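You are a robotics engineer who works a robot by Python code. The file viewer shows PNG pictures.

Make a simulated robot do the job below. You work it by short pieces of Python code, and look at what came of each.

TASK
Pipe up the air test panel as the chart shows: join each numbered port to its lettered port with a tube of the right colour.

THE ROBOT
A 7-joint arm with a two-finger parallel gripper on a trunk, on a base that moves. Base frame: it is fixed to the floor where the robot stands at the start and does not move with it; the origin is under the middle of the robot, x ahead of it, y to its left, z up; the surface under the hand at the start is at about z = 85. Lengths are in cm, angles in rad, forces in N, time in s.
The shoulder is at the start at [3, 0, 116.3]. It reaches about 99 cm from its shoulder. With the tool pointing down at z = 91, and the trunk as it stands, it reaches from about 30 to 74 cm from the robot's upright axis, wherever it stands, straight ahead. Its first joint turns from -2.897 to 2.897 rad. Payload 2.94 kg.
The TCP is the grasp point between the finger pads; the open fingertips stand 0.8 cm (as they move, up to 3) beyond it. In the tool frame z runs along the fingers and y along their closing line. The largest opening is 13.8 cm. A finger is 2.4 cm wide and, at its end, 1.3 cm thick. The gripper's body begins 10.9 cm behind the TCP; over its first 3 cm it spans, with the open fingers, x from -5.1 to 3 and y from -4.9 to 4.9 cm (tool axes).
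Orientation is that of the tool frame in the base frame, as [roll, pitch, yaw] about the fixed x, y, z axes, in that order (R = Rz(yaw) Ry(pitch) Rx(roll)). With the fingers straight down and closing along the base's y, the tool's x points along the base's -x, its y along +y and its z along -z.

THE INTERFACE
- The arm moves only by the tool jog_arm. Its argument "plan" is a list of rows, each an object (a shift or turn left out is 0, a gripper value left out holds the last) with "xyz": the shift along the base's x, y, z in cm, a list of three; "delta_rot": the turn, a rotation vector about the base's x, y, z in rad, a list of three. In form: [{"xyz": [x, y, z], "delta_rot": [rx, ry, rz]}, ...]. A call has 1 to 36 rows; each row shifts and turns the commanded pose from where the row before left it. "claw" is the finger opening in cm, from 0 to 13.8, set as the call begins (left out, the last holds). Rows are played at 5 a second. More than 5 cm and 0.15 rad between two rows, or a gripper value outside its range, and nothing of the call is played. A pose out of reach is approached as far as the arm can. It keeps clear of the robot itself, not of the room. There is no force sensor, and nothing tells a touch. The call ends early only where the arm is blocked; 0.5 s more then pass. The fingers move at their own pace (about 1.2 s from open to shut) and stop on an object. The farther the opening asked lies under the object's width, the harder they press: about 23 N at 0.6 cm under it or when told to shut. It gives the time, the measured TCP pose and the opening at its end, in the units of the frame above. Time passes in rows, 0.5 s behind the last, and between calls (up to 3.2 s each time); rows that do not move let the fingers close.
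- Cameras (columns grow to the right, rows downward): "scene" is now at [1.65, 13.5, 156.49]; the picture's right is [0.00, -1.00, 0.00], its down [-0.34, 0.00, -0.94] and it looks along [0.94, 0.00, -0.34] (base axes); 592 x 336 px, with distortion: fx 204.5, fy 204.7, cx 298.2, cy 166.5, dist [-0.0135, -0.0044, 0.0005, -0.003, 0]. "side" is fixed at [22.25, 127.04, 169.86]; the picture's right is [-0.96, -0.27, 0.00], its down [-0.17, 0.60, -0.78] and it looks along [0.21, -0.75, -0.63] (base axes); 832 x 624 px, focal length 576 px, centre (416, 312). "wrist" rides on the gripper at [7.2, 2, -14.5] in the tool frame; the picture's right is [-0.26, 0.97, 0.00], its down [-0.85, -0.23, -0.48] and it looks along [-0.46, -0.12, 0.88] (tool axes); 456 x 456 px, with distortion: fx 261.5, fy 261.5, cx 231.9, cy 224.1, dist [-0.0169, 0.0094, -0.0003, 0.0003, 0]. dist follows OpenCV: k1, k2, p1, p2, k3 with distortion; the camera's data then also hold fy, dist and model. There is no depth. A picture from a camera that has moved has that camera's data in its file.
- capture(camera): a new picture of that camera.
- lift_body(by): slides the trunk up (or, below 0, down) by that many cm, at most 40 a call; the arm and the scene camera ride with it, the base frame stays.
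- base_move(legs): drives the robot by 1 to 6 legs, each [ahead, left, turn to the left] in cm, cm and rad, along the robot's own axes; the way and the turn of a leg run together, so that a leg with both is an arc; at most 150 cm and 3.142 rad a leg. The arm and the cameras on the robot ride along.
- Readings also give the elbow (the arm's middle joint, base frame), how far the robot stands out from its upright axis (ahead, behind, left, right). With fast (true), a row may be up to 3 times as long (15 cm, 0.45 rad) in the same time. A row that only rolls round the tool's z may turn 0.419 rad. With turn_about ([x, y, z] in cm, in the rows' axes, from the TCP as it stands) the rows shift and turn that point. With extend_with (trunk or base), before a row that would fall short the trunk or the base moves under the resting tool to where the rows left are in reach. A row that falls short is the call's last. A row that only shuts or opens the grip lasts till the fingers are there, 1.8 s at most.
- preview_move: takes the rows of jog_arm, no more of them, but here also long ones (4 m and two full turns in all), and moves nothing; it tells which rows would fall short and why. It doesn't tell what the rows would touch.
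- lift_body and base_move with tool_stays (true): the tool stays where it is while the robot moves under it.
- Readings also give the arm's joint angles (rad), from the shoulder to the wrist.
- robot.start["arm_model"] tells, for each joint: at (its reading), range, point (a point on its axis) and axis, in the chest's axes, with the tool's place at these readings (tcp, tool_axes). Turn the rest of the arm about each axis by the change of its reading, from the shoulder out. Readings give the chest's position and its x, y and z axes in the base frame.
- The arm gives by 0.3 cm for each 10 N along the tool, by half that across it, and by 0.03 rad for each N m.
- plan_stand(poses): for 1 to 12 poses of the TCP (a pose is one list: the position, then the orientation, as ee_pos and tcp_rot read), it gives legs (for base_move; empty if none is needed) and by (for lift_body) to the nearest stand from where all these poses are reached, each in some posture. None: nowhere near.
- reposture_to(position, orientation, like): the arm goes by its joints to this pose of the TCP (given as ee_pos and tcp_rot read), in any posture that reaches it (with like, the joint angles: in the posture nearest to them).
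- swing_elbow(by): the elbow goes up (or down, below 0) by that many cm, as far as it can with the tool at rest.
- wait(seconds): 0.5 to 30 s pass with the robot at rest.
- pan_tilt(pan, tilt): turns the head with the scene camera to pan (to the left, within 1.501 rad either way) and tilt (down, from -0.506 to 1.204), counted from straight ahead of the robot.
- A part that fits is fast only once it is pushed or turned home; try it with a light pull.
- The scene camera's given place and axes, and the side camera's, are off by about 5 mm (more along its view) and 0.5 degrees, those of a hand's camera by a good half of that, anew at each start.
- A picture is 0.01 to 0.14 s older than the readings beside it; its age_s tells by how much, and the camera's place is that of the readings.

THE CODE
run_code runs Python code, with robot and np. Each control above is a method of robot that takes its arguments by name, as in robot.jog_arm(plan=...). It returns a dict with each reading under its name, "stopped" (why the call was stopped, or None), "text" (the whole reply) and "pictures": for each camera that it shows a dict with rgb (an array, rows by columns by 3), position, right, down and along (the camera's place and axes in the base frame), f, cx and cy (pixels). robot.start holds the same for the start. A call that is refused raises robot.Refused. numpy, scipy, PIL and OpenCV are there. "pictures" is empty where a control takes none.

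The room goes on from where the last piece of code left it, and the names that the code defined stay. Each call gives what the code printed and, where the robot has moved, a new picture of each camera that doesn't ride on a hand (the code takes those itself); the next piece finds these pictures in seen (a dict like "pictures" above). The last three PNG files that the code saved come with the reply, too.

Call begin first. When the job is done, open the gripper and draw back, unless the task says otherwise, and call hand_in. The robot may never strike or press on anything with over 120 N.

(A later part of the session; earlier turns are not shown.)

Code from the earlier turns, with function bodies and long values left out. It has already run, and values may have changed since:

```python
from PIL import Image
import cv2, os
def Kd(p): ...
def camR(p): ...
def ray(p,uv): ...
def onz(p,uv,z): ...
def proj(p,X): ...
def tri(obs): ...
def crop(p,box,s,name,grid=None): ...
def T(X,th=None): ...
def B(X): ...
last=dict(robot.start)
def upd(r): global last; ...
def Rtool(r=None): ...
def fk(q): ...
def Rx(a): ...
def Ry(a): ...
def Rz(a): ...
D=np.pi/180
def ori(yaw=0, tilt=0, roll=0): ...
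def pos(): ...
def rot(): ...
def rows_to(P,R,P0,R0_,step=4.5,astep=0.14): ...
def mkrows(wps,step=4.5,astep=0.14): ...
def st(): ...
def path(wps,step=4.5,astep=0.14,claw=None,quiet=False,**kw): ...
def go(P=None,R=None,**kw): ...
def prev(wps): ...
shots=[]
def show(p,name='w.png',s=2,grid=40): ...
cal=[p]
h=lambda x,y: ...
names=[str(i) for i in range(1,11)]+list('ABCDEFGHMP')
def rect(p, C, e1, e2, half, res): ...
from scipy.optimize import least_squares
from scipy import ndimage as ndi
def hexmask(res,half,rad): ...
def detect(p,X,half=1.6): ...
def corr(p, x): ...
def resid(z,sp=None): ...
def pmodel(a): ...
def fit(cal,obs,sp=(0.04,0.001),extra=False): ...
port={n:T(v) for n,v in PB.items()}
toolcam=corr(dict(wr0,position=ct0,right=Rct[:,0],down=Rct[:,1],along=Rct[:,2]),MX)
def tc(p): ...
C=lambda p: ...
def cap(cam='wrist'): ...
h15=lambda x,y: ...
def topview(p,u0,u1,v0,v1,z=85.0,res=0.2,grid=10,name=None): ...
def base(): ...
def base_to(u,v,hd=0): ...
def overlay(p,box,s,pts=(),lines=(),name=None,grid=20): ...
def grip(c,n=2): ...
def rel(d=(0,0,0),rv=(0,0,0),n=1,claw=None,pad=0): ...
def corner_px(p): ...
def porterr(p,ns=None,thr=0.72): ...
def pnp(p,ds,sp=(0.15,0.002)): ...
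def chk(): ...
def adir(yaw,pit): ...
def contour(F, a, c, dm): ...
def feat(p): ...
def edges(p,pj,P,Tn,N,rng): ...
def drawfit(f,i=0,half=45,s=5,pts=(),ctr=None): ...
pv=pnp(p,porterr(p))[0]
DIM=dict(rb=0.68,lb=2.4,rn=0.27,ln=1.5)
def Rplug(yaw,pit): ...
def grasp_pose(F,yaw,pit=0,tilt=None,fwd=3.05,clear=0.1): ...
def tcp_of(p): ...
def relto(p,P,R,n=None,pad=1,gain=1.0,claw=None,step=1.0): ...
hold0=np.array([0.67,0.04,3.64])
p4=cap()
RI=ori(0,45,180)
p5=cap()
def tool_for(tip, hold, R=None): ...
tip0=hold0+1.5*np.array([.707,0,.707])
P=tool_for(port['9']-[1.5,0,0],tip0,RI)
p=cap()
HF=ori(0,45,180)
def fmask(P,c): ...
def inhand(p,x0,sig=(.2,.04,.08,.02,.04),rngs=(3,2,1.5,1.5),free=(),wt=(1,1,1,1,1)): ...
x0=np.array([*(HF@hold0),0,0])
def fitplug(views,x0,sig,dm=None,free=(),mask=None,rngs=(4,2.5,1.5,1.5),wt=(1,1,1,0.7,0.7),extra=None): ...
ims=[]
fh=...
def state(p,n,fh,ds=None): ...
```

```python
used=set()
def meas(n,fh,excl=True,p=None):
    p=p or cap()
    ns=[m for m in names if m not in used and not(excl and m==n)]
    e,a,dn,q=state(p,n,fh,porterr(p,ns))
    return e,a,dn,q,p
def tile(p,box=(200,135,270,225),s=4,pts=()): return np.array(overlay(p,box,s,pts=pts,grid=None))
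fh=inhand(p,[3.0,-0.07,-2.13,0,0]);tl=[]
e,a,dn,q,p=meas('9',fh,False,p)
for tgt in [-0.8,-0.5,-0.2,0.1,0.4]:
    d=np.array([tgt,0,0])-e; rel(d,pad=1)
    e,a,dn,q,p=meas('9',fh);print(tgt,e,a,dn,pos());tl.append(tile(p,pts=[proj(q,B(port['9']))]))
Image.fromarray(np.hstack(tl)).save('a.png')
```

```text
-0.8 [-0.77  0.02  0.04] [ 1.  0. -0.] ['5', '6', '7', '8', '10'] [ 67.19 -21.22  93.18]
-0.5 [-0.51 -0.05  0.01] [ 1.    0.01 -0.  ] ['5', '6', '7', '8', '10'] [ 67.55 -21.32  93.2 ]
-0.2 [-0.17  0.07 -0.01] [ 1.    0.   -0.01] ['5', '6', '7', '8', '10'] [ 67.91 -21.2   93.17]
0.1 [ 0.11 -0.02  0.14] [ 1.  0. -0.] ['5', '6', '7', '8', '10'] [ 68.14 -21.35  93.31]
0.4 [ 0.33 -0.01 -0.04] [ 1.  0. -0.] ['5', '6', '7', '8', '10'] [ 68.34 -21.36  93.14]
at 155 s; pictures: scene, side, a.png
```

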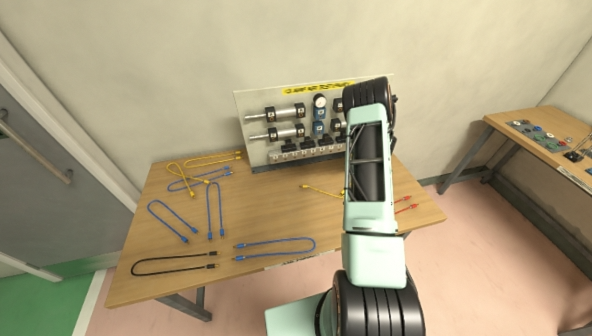

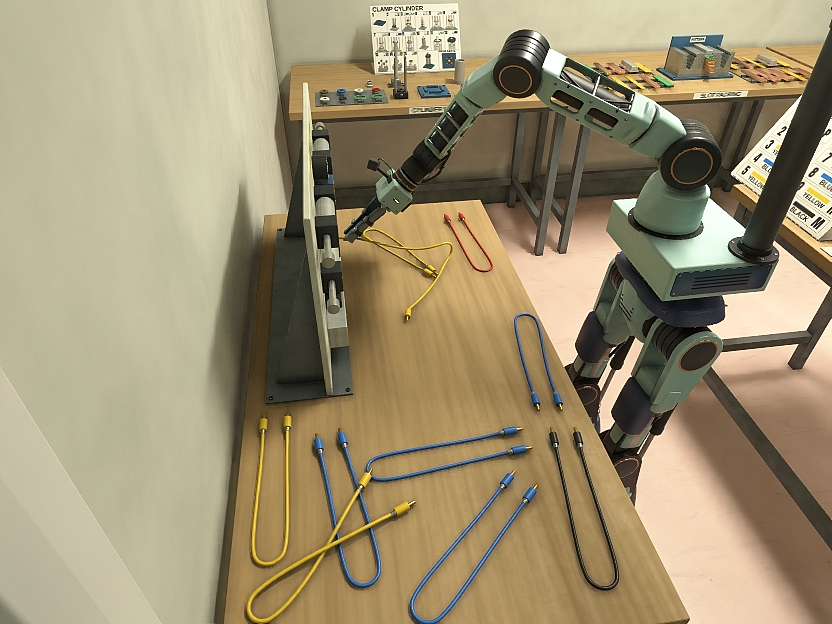

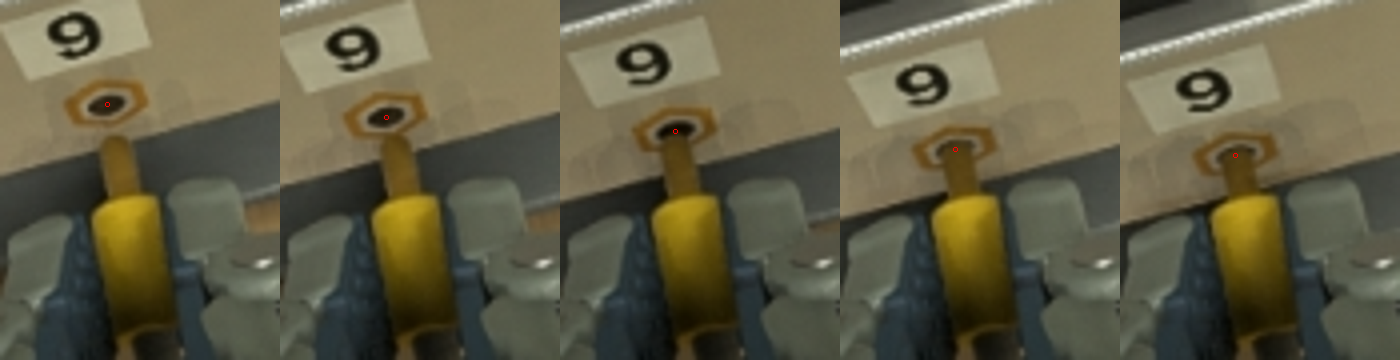

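```python
tl=[]
for k in range(5):
    rel((0.3,0,0),pad=1)
    e,a,dn,q,p=meas('9',fh);f2=inhand(p,fh['x'],wt=(1,1,1,0,0));print(k,e,a,pos(),last['grip_width'],f2['x'][:3],f2['x'][3:]/D);tl.append(tile(p,(200,150,270,230),pts=[proj(q,B(port['9']))]))
Image.fromarray(np.hstack(tl)).save('a.png')
```

```text
0 [ 0.43 -0.01 -0.04] [ 1.    0.   -0.01] [ 68.39 -21.3   93.11] 1.43 [ 3.01 -0.06 -2.13] [0.37 0.14]
1 [ 0.72 -0.01 -0.02] [ 1.    0.01 -0.01] [ 68.71 -21.41  93.11] 1.43 [ 2.99 -0.06 -2.13] [ 0.41 -0.65]
2 [ 0.74 -0.01 -0.03] [ 1.    0.   -0.01] [ 68.76 -21.4   93.13] 1.43 [ 2.98 -0.06 -2.13] [ 0.37 -0.69]
3 [ 0.84 -0.06 -0.06] [ 1.    0.   -0.01] [ 68.79 -21.44  93.11] 1.43 [ 2.96 -0.05 -2.11] [ 0.77 -0.57]
4 [ 0.98 -0.05 -0.03] [ 1.    0.   -0.02] [ 69.12 -21.43  93.17] 1.43 [ 2.9  -0.05 -2.12] [ 0.63 -0.71]
at 160 s; pictures: scene, side, a.png
```

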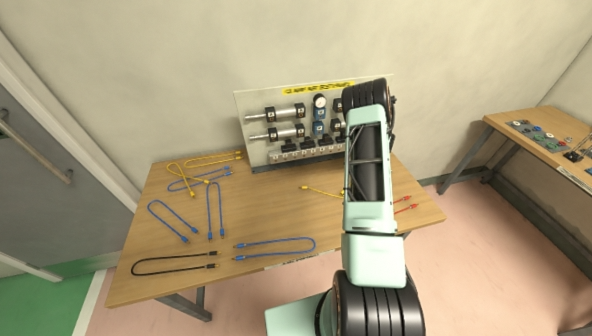

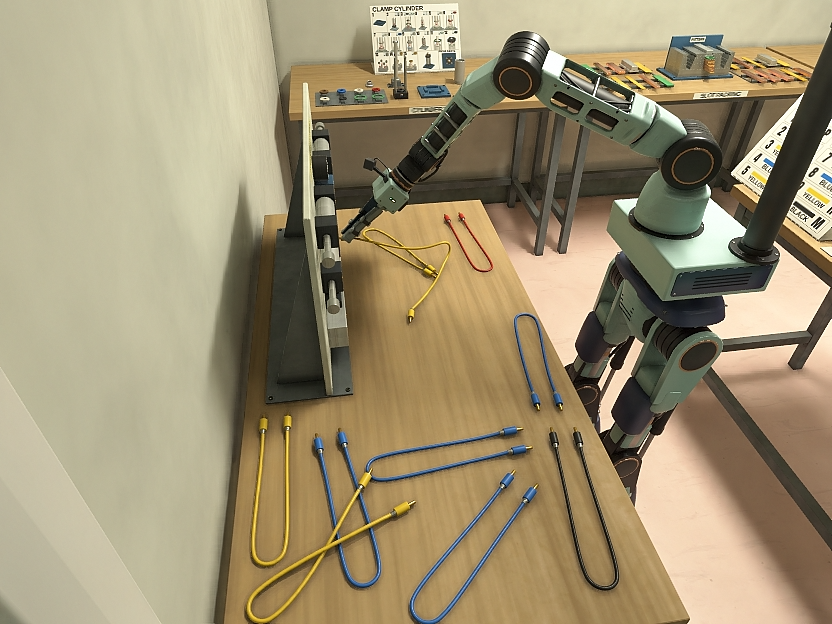

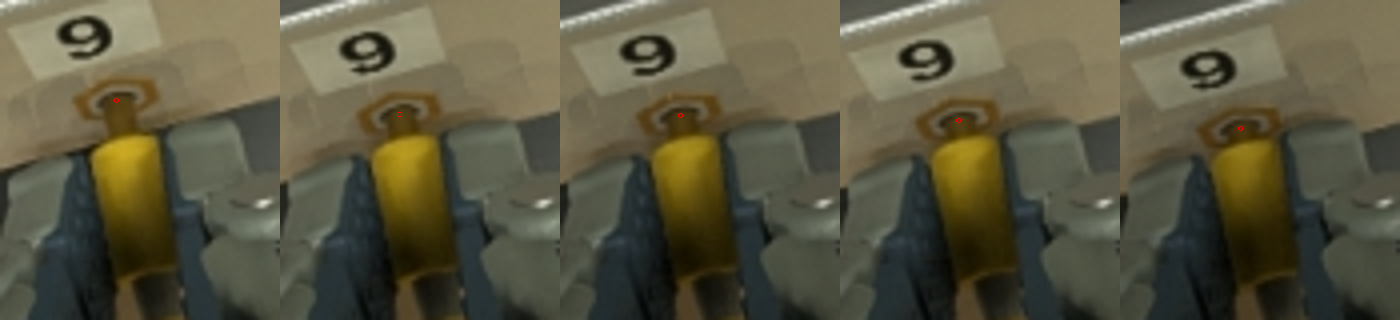

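```python
tl=[]
for k,dd in enumerate([0,0.25,0.25]):
    rel((dd,0,0),pad=1)
    e,a,dn,q,p=meas('9',fh);f2=inhand(p,f2['x'],wt=(1,1,1,0,0));print(k,e,np.round(a*1000),pos(),last['grip_width'],f2['x'][:3],f2['x'][3:]/D,'depth %.2f'%(e[0]+f2['x'][0]-fh['x'][0]));tl.append(tile(p,(200,150,270,230),6,pts=[proj(q,B(port['9']))]))
Image.fromarray(np.hstack(tl)).save('a.png')
```

```text
0 [ 1.1  -0.04 -0.02] [1000.    3.  -18.] [ 69.14 -21.4   93.11] 1.43 [ 2.89 -0.04 -2.12] [ 0.84 -0.62] depth 0.99
1 [ 1.31 -0.03 -0.01] [1000.    5.  -19.] [ 69.28 -21.43  93.2 ] 1.43 [ 2.72 -0.04 -2.16] [ 0.46 -0.46] depth 1.03
2 [ 1.63 -0.03  0.03] [1000.    5.  -13.] [ 69.68 -21.39  93.24] 1.43 [ 2.73 -0.03 -2.18] [0.53 0.1 ] depth 1.37
at 164 s; pictures: scene, side, a.png
```

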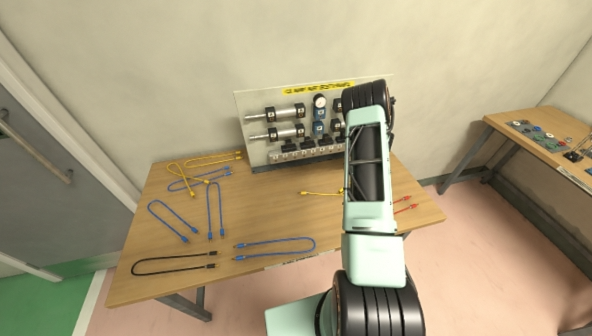

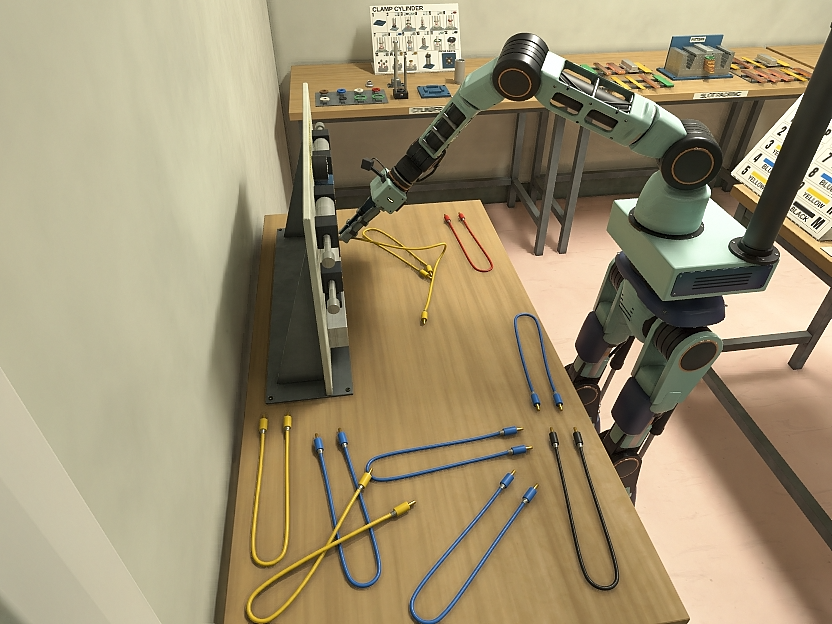

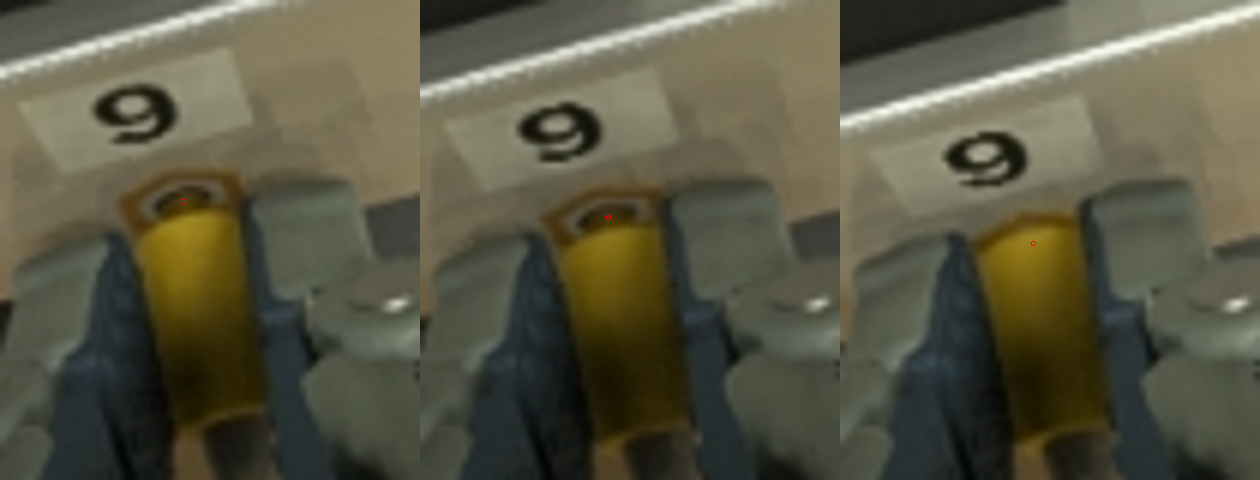

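```python
tl=[]
for k,dd in enumerate([0,-0.3,-0.3,-0.3,-0.2]):
    rel((dd,0,0),pad=1)
    e,a,dn,q,p=meas('9',fh);f2=inhand(p,f2['x'],wt=(1,1,1,0,0));print(k,e,np.round(a*1000),pos(),last['grip_width'],f2['x'][:3],f2['x'][3:]/D,'depth %.2f'%(e[0]+f2['x'][0]-fh['x'][0]));tl.append(tile(p,(200,150,270,230),4,pts=[proj(q,B(port['9']))]))
Image.fromarray(np.hstack(tl)).save('a.png')
```

```text
0 [ 1.64 -0.03  0.03] [1000.    5.  -12.] [ 69.68 -21.39  93.23] 1.43 [ 2.75 -0.03 -2.2 ] [0.46 0.42] depth 1.38
1 [ 1.63 -0.03  0.04] [1000.    4.  -10.] [ 69.67 -21.38  93.22] 1.43 [ 2.76 -0.03 -2.23] [0.35 0.73] depth 1.40
2 [ 1.63 -0.03  0.04] [1000.    4.   -5.] [ 69.66 -21.38  93.21] 1.43 [ 2.77 -0.03 -2.25] [0.27 0.83] depth 1.41
3 [ 1.63 -0.02  0.06] [1000.    4.   -2.] [ 69.65 -21.39  93.21] 1.43 [ 2.78 -0.02 -2.27] [0.22 1.11] depth 1.42
4 [ 1.63 -0.02  0.08] [1000.    6.    5.] [ 69.64 -21.39  93.2 ] 1.43 [ 2.8  -0.02 -2.3 ] [0.06 1.34] depth 1.43
at 167 s; pictures: scene, side, a.png
```

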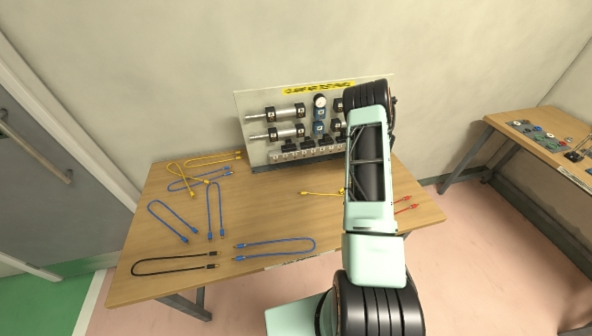

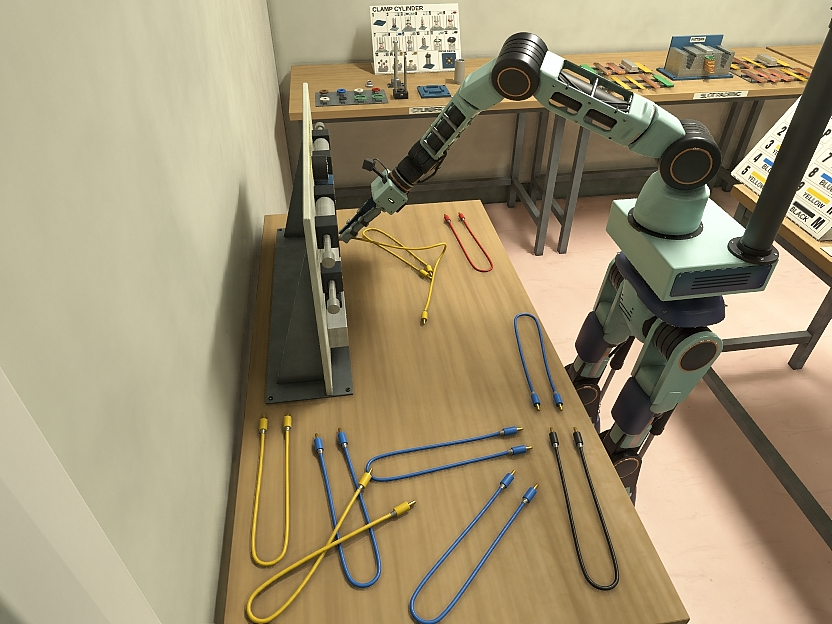

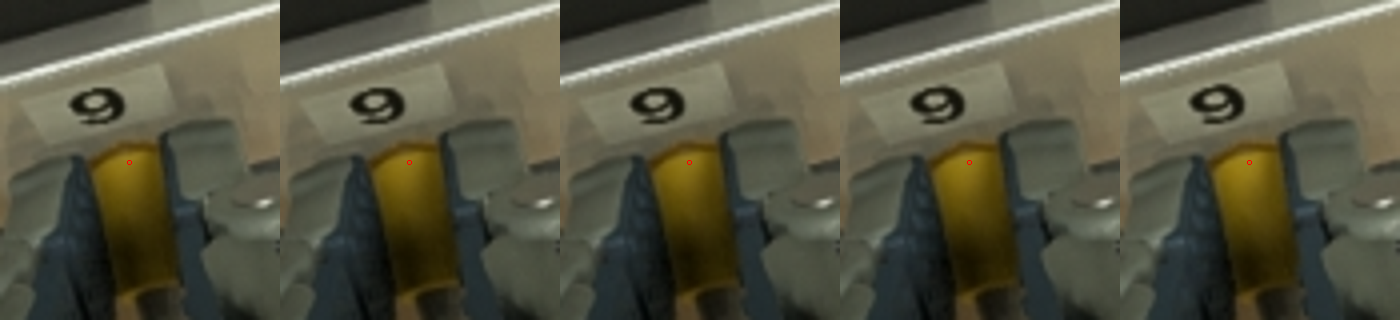

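```python
def seat(p,n,yaw=0):
    ns=[m for m in names if m not in used and m!=n]
    q,so=pnp(p,porterr(p,ns))
    f=fitplug([(q,'T')],[*(port[n]-[0.08,0,0]),0,0],[.3,.03,.005,.02,.005],wt=(1,1,0.5,0,0),rngs=(3,2,1.5))
    return f,q
rel((0.35,0,0));grip(2.8)
tl=[]
p=cap();f,q=seat(p,'9');print(f['F']-port['9'],f['x'][3:]/D,f['inl'],tcp_of(q)[0]);tl.append(drawfit(f,half=35,s=6))
rel((-0.6,0,-0.25),pad=1);p=cap();f,q=seat(p,'9');print(f['F']-port['9'],f['x'][3:]/D,f['inl'],tcp_of(q)[0])
grip(0);print(last['grip_width'])
for k in range(3):
    rel((0.4,0,0),pad=1);p=cap();f,q=seat(p,'9');print(f['F']-port['9'],f['x'][3:]/D,f['inl'],tcp_of(q)[0],(tcp_of(q)[1]@HF.T)[2,0])
tl.append(drawfit(f,half=35,s=6))
rel((-0.9,0,0));grip(2.8);p=cap();f,q=seat(p,'9');print(f['F']-port['9'],f['x'][3:]/D,f['inl'],tcp_of(q)[0]);tl.append(drawfit(f,half=35,s=6))
Image.fromarray(np.hstack(tl)).save('a.png')
```

```text
[-0.14 -0.01 -0.  ] [-0.09  0.  ] 28.0 [ 69.65 -21.28  93.06]
[-0.14 -0.   -0.  ] [ 0.49 -0.  ] 28.0 [ 69.1  -21.26  92.98]
1.36
[-0.13 -0.01 -0.  ] [0.97 0.01] 19.0 [ 69.12 -21.26  92.99] 0.0009601791272849645
[-0.07 -0.01 -0.  ] [0.95 0.01] 18.0 [ 69.2  -21.26  92.97] -0.004465295939226698
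[-0.08 -0.01 -0.  ] [0.67 0.01] 18.0 [ 69.43 -21.25  92.9 ] -0.005838543064226193
[-0.07 -0.01 -0.  ] [-0.01 -0.01] 28.0 [ 69.39 -21.24  92.89]
at 172 s; pictures: scene, side, a.png
```

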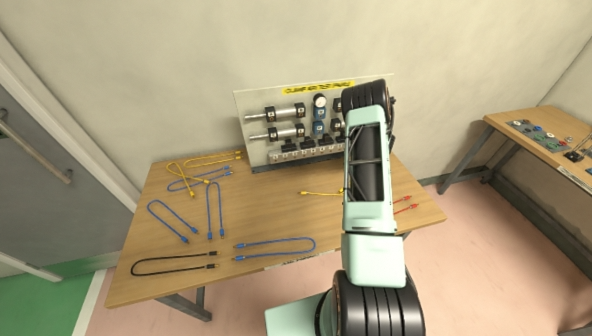

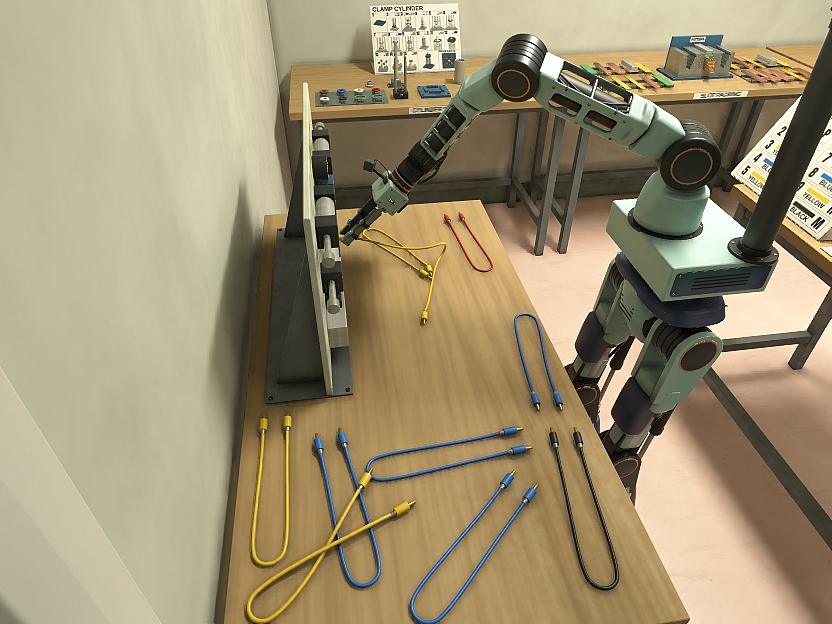

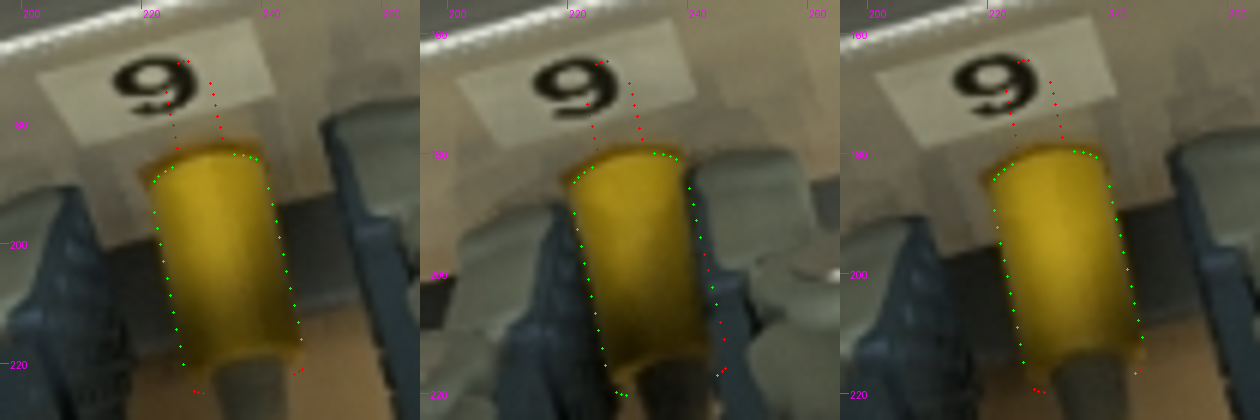

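```python
used.add('9')
rel((-2,0,4),n=3);rel((-4,0,5),n=3)
go((52,-14,104),ori(0,10,180),claw=9);upd(robot.wait(seconds=0.5))
p=cap();show(p);topview(p,28,76,-46,20,z=85.6,res=0.07,grid=5,name='a.png');st()
```

```text
err 0.29 0.007 t 176.8 pos [ 51.81 -13.82 103.88] z [ 0.17 -0.   -0.99] x [0.99 0.01 0.17] grip 9.0 q [-0.14  0.72 -0.9   1.81  0.89  0.87  1.95] elbow [ 30.44  11.51 148.74]
t 177.3 pos [ 51.8  -13.83 103.88] z [ 0.17 -0.   -0.99] x [0.99 0.01 0.17] grip 9.0 q [-0.14  0.72 -0.9   1.81  0.89  0.87  1.95] elbow [ 30.44  11.51 148.74]
at 177 s; pictures: scene, side, w.png, a.png
```

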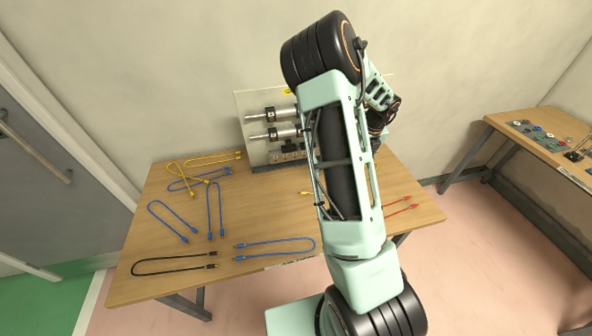

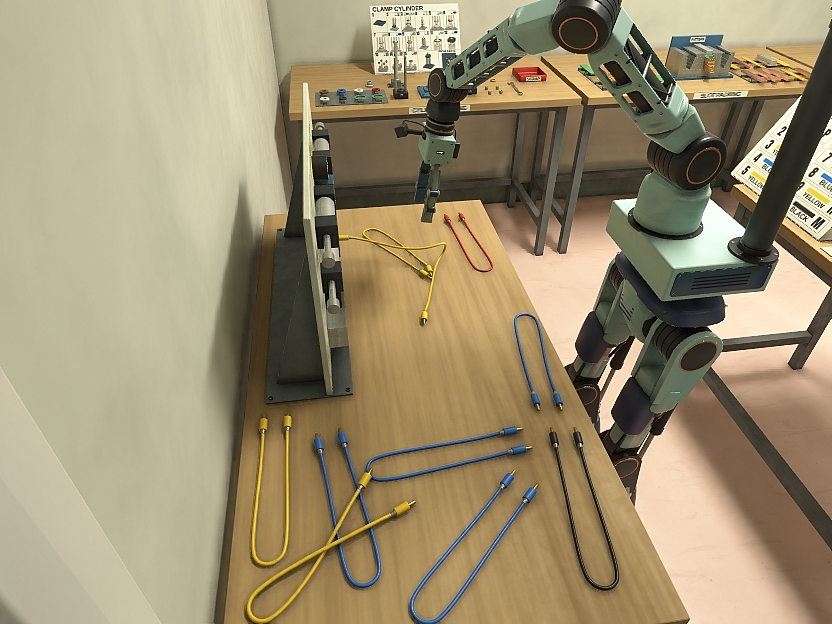

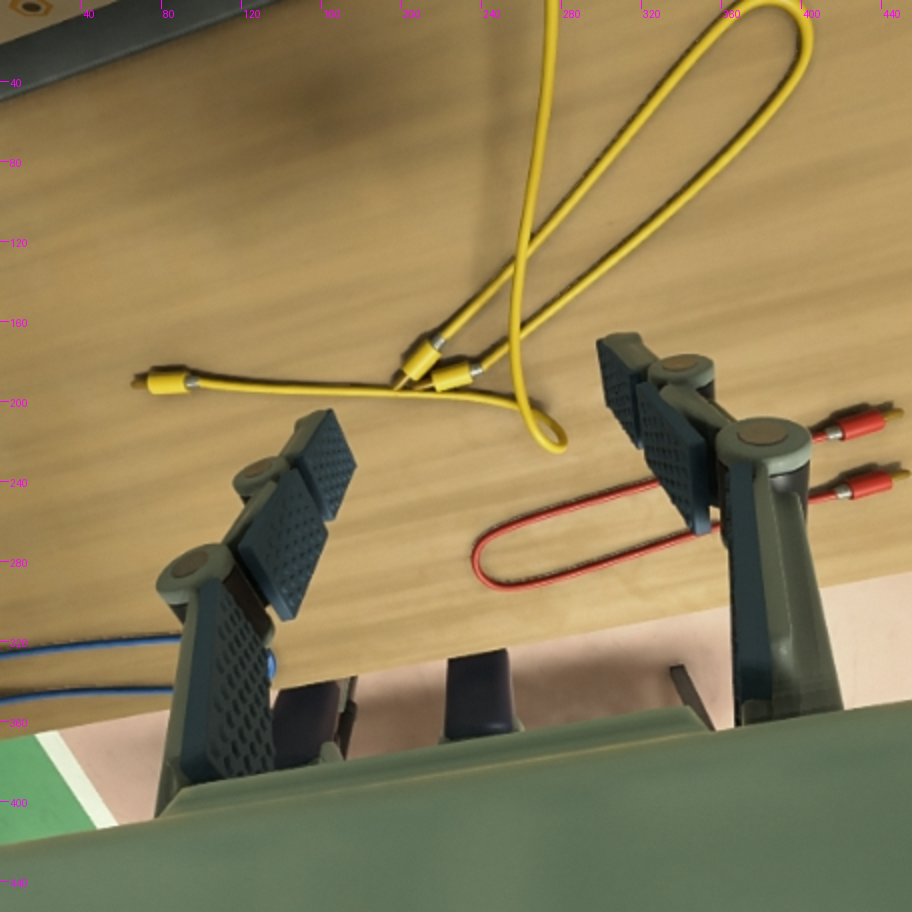

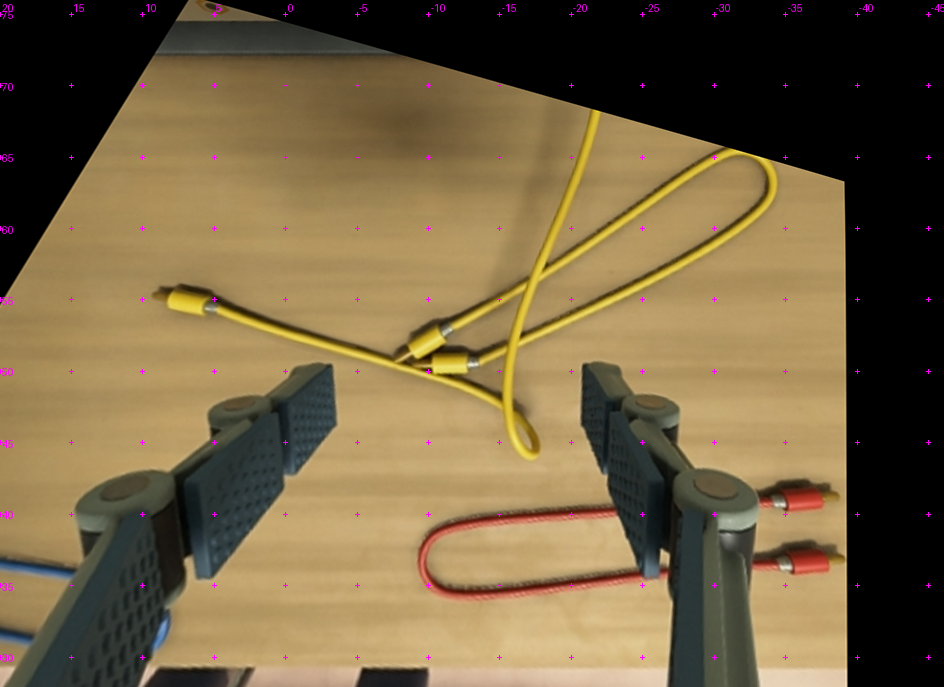

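```python
fr=[]
W=[((63,-19,109),ori(0,85,180)),((63,-5,110),ori(0,85,180)),((63,10,109),ori(0,85,180)),((65,9,94),ori(0,72,180)),((65,-6,95),ori(0,72,180))]
prev([((55,-19,112),ori(0,50,180))]+W)
```

```text
every row is in reach
at 177 s; pictures: scene, side
```

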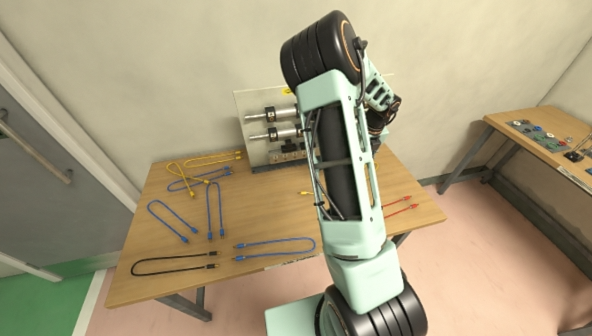

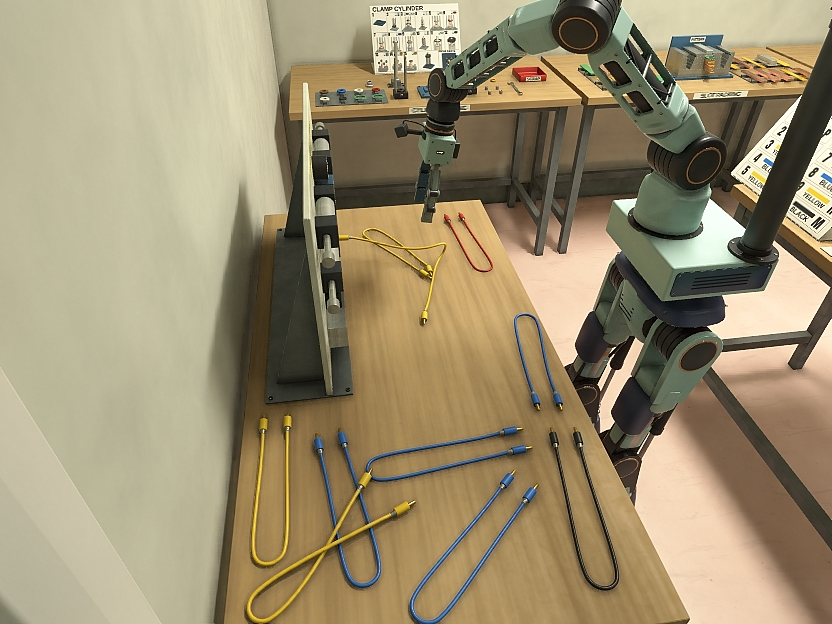

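```python
go((55,-19,112),ori(0,50,180),claw=13.8,quiet=True)
for P,R in W:
    go(P,R,quiet=True);upd(robot.wait(seconds=0.5));st();p=cap()
    ds=porterr(p,[m for m in names if m not in used],0.78);q,so=pnp(p,ds);fr.append(q)
    print([d[0] for d in ds],T(q['position']-p['position']),'rms %.2f'%(0.12*np.sqrt(np.mean(so.fun[:-6]**2))))
go((56,-4,103),ori(0,45,180))
Image.fromarray(np.vstack([np.hstack([rect(q,port[n]+[0,0,1.5],(0,-1,0),(0,0,-1),(1.8,2.8),0.05) for n in names]) for q in fr])).save('a.png')
```

```text
t 181.5 pos [ 63.05 -18.82 109.12] z [ 1.    0.   -0.09] x [0.09 0.   1.  ] grip 13.75 q [ 0.44  0.91 -0.37  2.    2.46  1.45  0.4 ] elbow [ 31.65  -3.38 143.21]
['4', '5', '6', '7', '8', '10', 'C', 'D', 'F', 'G', 'H', 'M'] [ 0.   -0.01  0.04] rms 0.05
t 183.3 pos [ 62.78  -5.22 109.93] z [ 1.    0.   -0.09] x [0.09 0.   1.  ] grip 13.75 q [ 0.24  0.79 -0.25  2.27  2.71  1.46  0.2 ] elbow [ 31.75   3.05 146.33]
['1', '2', '3', '4', '5', '6', '7', '8', 'B', 'C', 'F', 'G', 'M', 'P'] [-0.01  0.08  0.01] rms 0.06
err 0.43 0.009 t 185.0 pos [ 63.38  10.09 109.18] z [ 1.   -0.01 -0.09] x [0.09 0.   1.  ] grip 13.75 q [ 1.1   1.49  1.13  2.36  2.86  1.29 -1.22] elbow [ 23.94 -19.96 125.22]
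t 185.5 pos [ 63.37  10.04 109.13] z [ 1.   -0.   -0.09] x [ 0.09 -0.    1.  ] grip 13.75 q [ 1.1   1.49  1.12  2.36  2.85  1.28 -1.21] elbow [ 24.16 -20.21 124.93]
['1', '2', '3', '4', '5', 'A', 'B', 'E', 'F', 'M', 'P'] [-0.09 -0.03 -0.02] rms 0.04
err 1.17 0.023 t 186.7 pos [64.75  9.07 95.14] z [ 0.96 -0.   -0.29] x [ 0.29 -0.    0.96] grip 13.75 q [ 1.14  1.78  1.06  2.16  2.85  1.1  -1.39] elbow [ 22.55 -19.68 114.17]
t 187.2 pos [64.75  9.06 95.18] z [ 0.96 -0.   -0.29] x [ 0.29 -0.01  0.96] grip 13.75 q [ 1.14  1.78  1.06  2.16  2.85  1.1  -1.39] elbow [ 22.5  -19.98 114.4 ]
['1', '2', '3', '4', '5', '6', 'E'] [-0.16 -0.02  0.08] rms 0.06
err 0.43 0.008 t 188.4 pos [64.81 -6.12 94.63] z [ 0.95  0.01 -0.31] x [0.31 0.   0.95] grip 13.75 q [ 1.42  1.63  1.03  2.04  2.77  0.67 -1.25] elbow [ 13.26 -24.63 119.16]
t 188.9 pos [64.81 -6.06 94.62] z [ 0.95 -0.   -0.32] x [0.32 0.   0.95] grip 13.75 q [ 1.42  1.63  1.03  2.05  2.77  0.68 -1.25] elbow [ 13.45 -24.14 119.23]
['1', '2', '3', '4', '5', '6', '7', '8', 'F'] [-0.04  0.04  0.12] rms 0.08
err 0.40 0.004 t 190.3 pos [ 55.7   -4.27 103.01] z [ 0.71  0.   -0.71] x [0.71 0.   0.71] grip 13.75 q [ 0.94  0.54  0.55  2.31  2.82  0.36 -0.21] elbow [ 18.62  -5.18 152.93]
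at 190 s; pictures: scene, side, a.png
```

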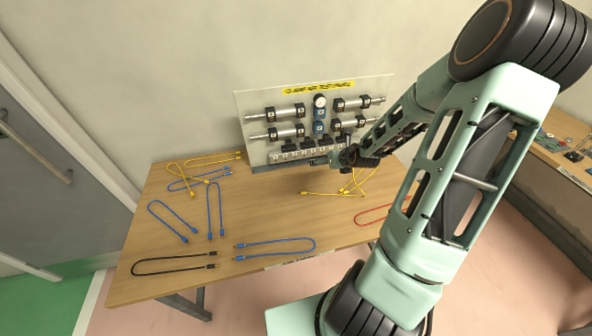

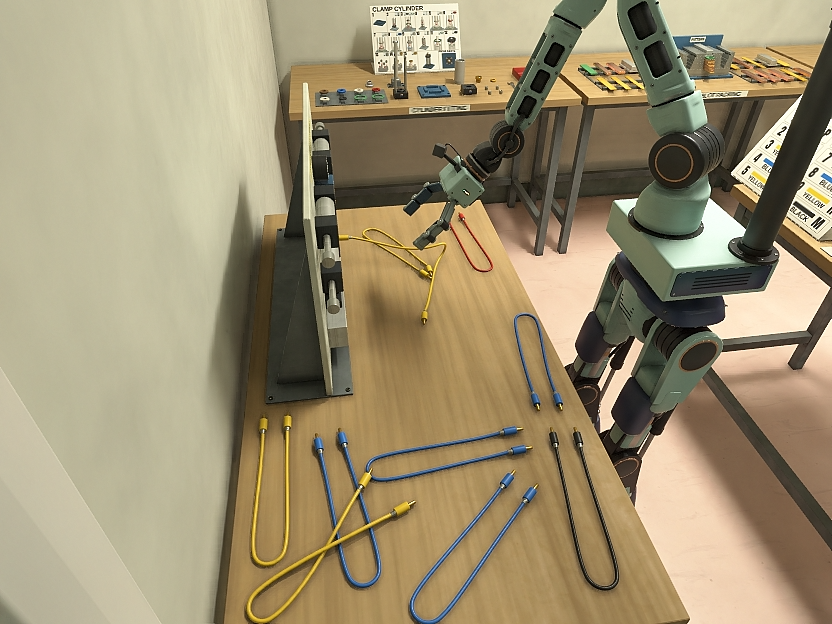

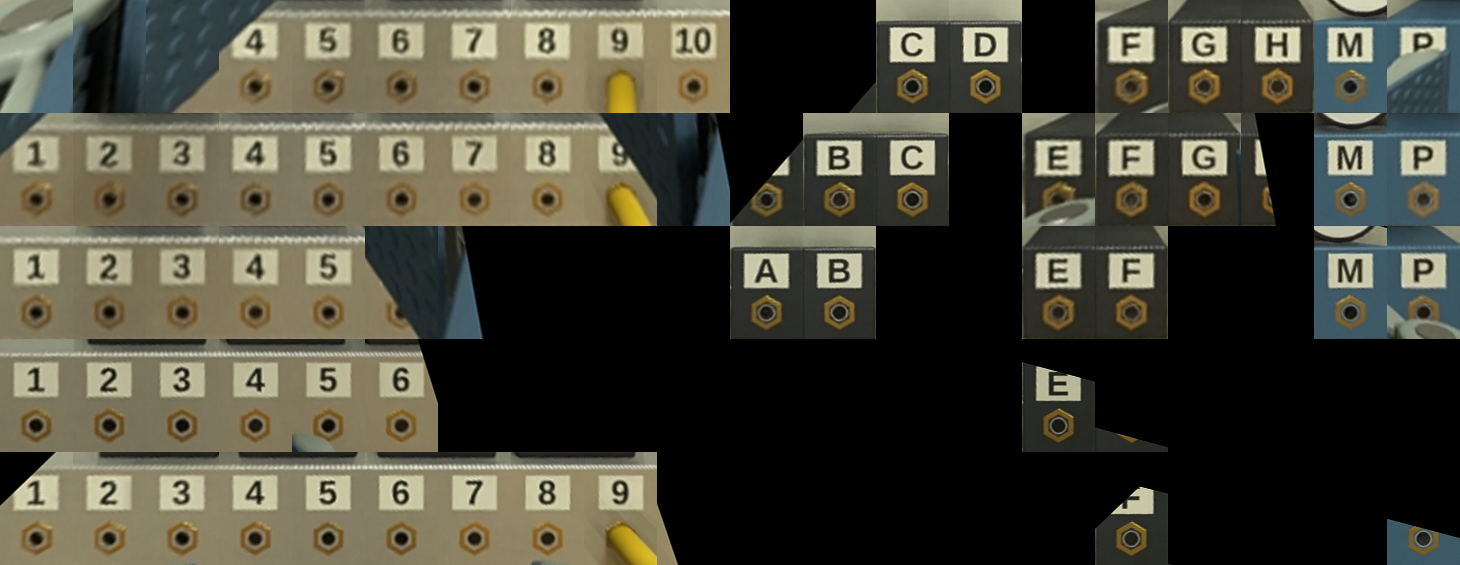

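```python
src={'1':3,'2':3,'3':3,'4':3,'5':4,'6':4,'7':4,'8':4,'9':4,'10':0,'C':0,'D':0,'G':0,'H':0,'A':2,'B':2,'E':2,'F':2,'M':1,'P':1}
LR=0.04;LAB={};LT={}
def mklab(du):
    for n,i in src.items():
        LAB[n]=port[n]+[du,0,2.25 if n.isdigit() else 2.1]
        LT[n]=ndi.gaussian_filter(rect(fr[i],LAB[n],(0,-1,0),(0,0,-1),(1.28,1.0),LR).astype(np.float32).mean(2),1.0)
def detlab(p,n):
    im=rect(p,LAB[n],(0,-1,0),(0,0,-1),(1.28+0.72,1.0+0.8),LR).astype(np.float32).mean(2)
    sc=cv2.matchTemplate(im,LT[n],cv2.TM_CCOEFF_NORMED)
    i,j=np.unravel_index(np.argmax(sc),sc.shape)
    if not(0<i<sc.shape[0]-1 and 0<j<sc.shape[1]-1): return None,0,None
    di=0.5*(sc[i-1,j]-sc[i+1,j])/(sc[i-1,j]-2*sc[i,j]+sc[i+1,j]); dj=0.5*(sc[i,j-1]-sc[i,j+1])/(sc[i,j-1]-2*sc[i,j]+sc[i,j+1])
    off=np.array([0,-(j+dj-(sc.shape[1]-1)/2)*LR,-(i+di-(sc.shape[0]-1)/2)*LR])
    return proj(p,B(LAB[n]+off)),float(sc[i,j]),off
test=[q for q in shots if q['cam']=='wrist' and abs(T(q['tcp'])[0]-67.2)<0.3 and T(q['tcp'])[2]<94][:1]+[p5,pv,C(cal[8]),C(cal[9])]
for du in (0,0.08):
    mklab(du)
    for p_ in test:
        q,so=pnp(p_,porterr(p_,[m for m in names if m!='9'],0.78));out=[]
        for n in names:
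            uv0=proj(q,B(LAB[n]))
            if (B(LAB[n])-q['position'])@q['along']>3 and 15<uv0[0]<440 and 15<uv0[1]<360:
                uv,sc,off=detlab(q,n)
                if sc>0.6: out.append('%s:%.2f(%.2f,%.2f)'%(n,sc,off[1],off[2]))
        print(du,' '.join(out))
```

```text
0 6:0.96(0.02,-0.02) 7:0.97(0.03,-0.02) 8:0.96(0.02,-0.01) 9:0.96(0.03,-0.01) 10:0.94(0.00,-0.00)
0 1:0.98(0.00,-0.02) 2:0.98(-0.00,-0.02) 3:0.99(0.01,-0.01) 4:0.99(0.01,-0.01) 5:0.98(-0.01,-0.01) 6:0.99(-0.01,-0.01) 7:0.99(-0.01,-0.01)
0 4:0.94(0.02,-0.01) 5:0.98(0.01,-0.01) 6:0.98(0.01,-0.01) 7:0.98(0.01,-0.01) 8:0.98(0.02,-0.01) 9:0.98(0.03,-0.01) 10:0.96(0.00,-0.00)
0 1:0.81(0.05,0.00) 5:0.80(0.02,0.01) 6:0.84(0.02,-0.02) 7:0.87(0.03,-0.01) 8:0.85(0.03,-0.03) 9:0.85(0.03,0.02) 10:0.91(0.00,-0.03) B:0.98(0.02,-0.00) C:0.99(-0.00,0.01) D:0.99(-0.01,0.00) F:0.95(0.02,-0.00) G:0.97(0.00,-0.00) H:0.97(0.00,0.01) M:0.97(0.01,-0.01)
0 1:0.80(-0.03,-0.02) 5:0.80(0.01,0.02) 6:0.84(0.01,-0.00) 7:0.89(0.02,-0.01) 8:0.91(0.02,0.01) 9:0.92(0.02,-0.00) 10:0.94(0.01,0.01) C:0.99(0.00,-0.00) D:0.99(0.00,-0.01) E:0.92(-0.01,0.00) F:0.95(0.01,-0.01) G:0.98(0.01,-0.00) H:0.99(0.00,-0.00) M:0.97(0.01,-0.01) P:0.97(0.01,0.00)
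0.08 6:0.97(0.14,-0.08) 7:0.98(0.13,-0.07) 8:0.96(0.11,-0.07) 9:0.96(0.10,-0.08) 10:0.94(-0.00,-0.03)
0.08 1:0.99(0.03,-0.04) 2:0.99(0.03,-0.04) 3:0.99(0.04,-0.03) 4:0.99(0.04,-0.03) 5:0.99(-0.04,-0.03) 6:0.99(-0.04,-0.03) 7:0.99(-0.04,-0.03)
0.08 4:0.93(0.15,-0.06) 5:0.98(0.07,-0.05) 6:0.98(0.07,-0.05) 7:0.98(0.06,-0.05) 8:0.98(0.07,-0.05) 9:0.98(0.07,-0.05) 10:0.95(-0.02,-0.01)
0.08 1:0.81(0.14,-0.07) 5:0.79(0.06,-0.05) 6:0.84(0.06,-0.09) 7:0.87(0.08,-0.08) 8:0.85(0.08,-0.10) 9:0.85(0.09,-0.05) 10:0.91(0.01,-0.06) B:0.98(0.11,-0.05) C:0.99(-0.00,-0.04) D:0.99(-0.00,-0.05) F:0.95(0.12,-0.04) G:0.97(0.00,-0.04) H:0.97(0.00,-0.03) M:0.97(0.05,-0.05)
0.08 1:0.80(0.10,-0.07) 5:0.80(0.08,-0.03) 6:0.84(0.08,-0.05) 7:0.89(0.11,-0.06) 8:0.91(0.11,-0.04) 9:0.92(0.11,-0.05) 10:0.95(0.04,-0.01) C:0.99(0.04,-0.03) D:0.99(0.03,-0.03) E:0.91(0.11,-0.01) F:0.95(0.14,-0.03) G:0.98(0.04,-0.02) H:0.99(0.04,-0.02) M:0.97(0.09,-0.03) P:0.97(0.09,-0.02)
at 190 s; pictures: none, as the robot has not moved
```

```python
mklab(-0.015)
BIAS=np.array([0.03,0.04,0.05])
def vis(p,X,m=14):
    if (B(X)-p['position'])@p['along']<3: return False
    uv=proj(p,B(X)); return m<uv[0]<456-m and m<uv[1]<365
def pnp2(p,skip=()):
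    X=[];U=[];nm=[]
    for n in names:
        if np.linalg.norm(B(port[n])-p['position'])>36: continue
        if vis(p,LAB[n]):
            uv,sc,_=detlab(p,n)
            if sc>0.9: X.append(LAB[n]);U.append(uv);nm.append('L'+n)
        if n not in used and n not in skip and vis(p,port[n],10):
            uv,sc=detect(p,port[n])
            if sc>0.8: X.append(port[n]);U.append(uv);nm.append(n)
    if not X: return p,[],0
    X=B(np.array(X));U=np.array(U)
    alt=p['tcp']+p['Rt']@toolcam['position']
    x0=camR(p)@((alt-p['position'])*0.5+B(BIAS))
    def res(x): return np.concatenate([((proj(corr(p,x),X)-U)/0.15).ravel(),(x[:3]-x0)/0.08,x[3:]/0.0015])
    so=least_squares(res,np.zeros(6),loss='soft_l1',x_scale=np.array([1,1,1,.01,.01,.01]))
    return corr(p,so.x),nm,0.15*np.sqrt(np.mean(so.fun[:-6]**2))
def colmask(im,col):
    im=im.astype(float);r,g_,b_=im[...,0],im[...,1],im[...,2];s_=r+g_+b_+15
    if col=='y': return ((g_-b_)/s_>0.235)&(g_>0.7*r)
    if col=='b': return ((b_-r)/s_>0.16)
    if col=='r': return ((r-g_)/s_>0.25)
    if col=='k': return (im.max(-1)<0.42*np.median(r))&((r-b_)<22)
def findplug(p,c,yaw,col,half=4,z=85.68):
    res=0.05;im=rect(p,(c[0],c[1],z),(0,-1,0),(-1,0,0),half,res);m=colmask(im,col).astype(np.uint8)
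    m=cv2.morphologyEx(m,cv2.MORPH_CLOSE,cv2.getStructuringElement(cv2.MORPH_ELLIPSE,(5,5)))
    m=cv2.morphologyEx(m,cv2.MORPH_OPEN,cv2.getStructuringElement(cv2.MORPH_ELLIPSE,(19,19)))
    n,lab,stt,cen=cv2.connectedComponentsWithStats(m);best=None
    for i in range(1,n):
        ar=stt[i,4]*res*res
        if not 2.0<ar<6: continue
        yy,xx=np.nonzero(lab==i);Q=np.stack([c[0]+half-yy*res,c[1]+half-xx*res],1);mu=Q.mean(0)
        w,V_=np.linalg.eigh(np.cov(Q.T));a=V_[:,1]
        if a@[np.cos(yaw),np.sin(yaw)]<0:a=-a
        d=np.linalg.norm(mu-c[:2])
        if best is None or d<best[0]: best=(d,mu,np.arctan2(a[1],a[0]),ar)
    if best is None: return None
    d,mu,yw,ar=best
    yw=yaw+(yw-yaw+np.pi)%(2*np.pi)-np.pi
    return np.array([mu[0]+1.2*np.cos(yw),mu[1]+1.2*np.sin(yw),z,yw,0])
def avgcam(p):
    q=dict(p);alt=p['tcp']+p['Rt']@toolcam['position'];q['position']=(p['position']+alt)/2+B(BIAS);return q
ZT=85.02
def tfit(p,x,rngs=(3,2,1.5),spit=.01): return fitplug([(p,'T')],x,[.5,.5,.005,.2,spit],wt=(1,1,1,0,0),rngs=rngs)
def reach(wps):
    rows,P,R=mkrows(wps,step=15,astep=0.45);r=robot.preview_move(plan=rows)
    ok='every row is in reach' in r['text']
    if not ok: print(r['text'])
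    return ok
def hover(c,yaw,col,hgt=4.5,via=(),claw=3.2,z=85.70):
    yaw=yaw*D;F=np.array([c[0]+1.2*np.cos(yaw),c[1]+1.2*np.sin(yaw),z])
    P,R=grasp_pose(F,yaw)
    wps=list(via)+[(P+[0,0,hgt],R)]
    assert reach(wps+[(P,R)])
    path(wps,claw=5.5,step=3.5);upd(robot.wait(seconds=0.5))
    p=avgcam(cap());x=findplug(p,np.array(c,float),yaw,col,z=z)
    if x is None: show(p);raise Exception('no plug')
    f=tfit(p,x);print('plug',f['F'],f['x'][3]/D,f['inl'],'seg',x[:2],x[3]/D)
    return f,p
FWD=3.15
def descend(f,p,claw=3.0,clear=0.1):
    tl=[drawfit(f,half=40,s=4)]
    for hh in (2.0,0.45,0):
        P,R=grasp_pose(f['F'],f['x'][3],f['x'][4],fwd=FWD,clear=clear);r=relto(p,P+[0,0,hh],R,claw=claw)
        assert not r['stopped']
        p=avgcam(cap());f=tfit(p,f['x']);Pt,Rt=tcp_of(p);x=HF@Rt.T@(f['F']-Pt);a=HF@Rt.T@f['a']
        print(' h',hh,'in hand',x,'yaw %.1f'%(np.arctan2(a[1],a[0])/D),f['inl'],'z %.2f'%Pt[2])
    for k in range(2):
        if abs(x[0]-FWD)>0.13 or abs(x[1]+0.07)>0.25 or x[2]<-2.42:
            P,R=grasp_pose(f['F'],f['x'][3],f['x'][4],fwd=FWD,clear=clear);relto(p,P,R)
            p=avgcam(cap());f=tfit(p,f['x']);Pt,Rt=tcp_of(p);x=HF@Rt.T@(f['F']-Pt);a=HF@Rt.T@f['a']
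            print(' fix in hand',x,f['inl'],'z %.2f'%Pt[2])
    tl.append(drawfit(f,half=40,s=4))
    return np.array([x[0],-0.07,x[2],0,np.arcsin(a[2])]),tl
def close_lift(x0,tl,up=3):
    grip(0,3);w=last['grip_width']
    rel((0,0,up),n=3,pad=1);p=cap();fh=inhand(p,x0)
    print('grip',w,last['grip_width'],'held',fh['x'][:3],fh['x'][3:]/D,fh['inl'])
    tl=tl+[drawfit(fh,half=40,s=4)];Image.fromarray(np.hstack(tl)).save('a.png')
    return fh
f,p=hover((54.9,6.7),80,'y',via=[((54,0,100),ori(45,40,180))])
x0,tl=descend(f,p);fh=close_lift(x0,tl)
```

```text
err 0.36 0.007 t 193.0 pos [54.86  5.07 92.67] z [ 0.12  0.7  -0.7 ] x [0.12 0.69 0.71] grip 5.48 q [ 1.28  1.66  1.36  1.62  2.26 -1.06 -1.34] elbow [ 18.48 -22.74 119.48]
plug [55.21  7.76 85.7 ] 78.2395795243661 28.0 seg [55.3   7.95] 78.19958243405212
 h 2.0 in hand [ 3.14 -0.08 -4.47] yaw -0.9 25.0 z 90.15
 h 0.45 in hand [ 3.08 -0.02 -2.7 ] yaw 1.2 26.0 z 88.40
 h 0 in hand [ 3.18  0.08 -2.36] yaw 0.6 27.0 z 88.07
grip 1.4 1.4 held [ 3.25 -0.15 -2.4 ] [-2.46  1.68] 27.0
at 198 s; pictures: scene, side, a.png
```

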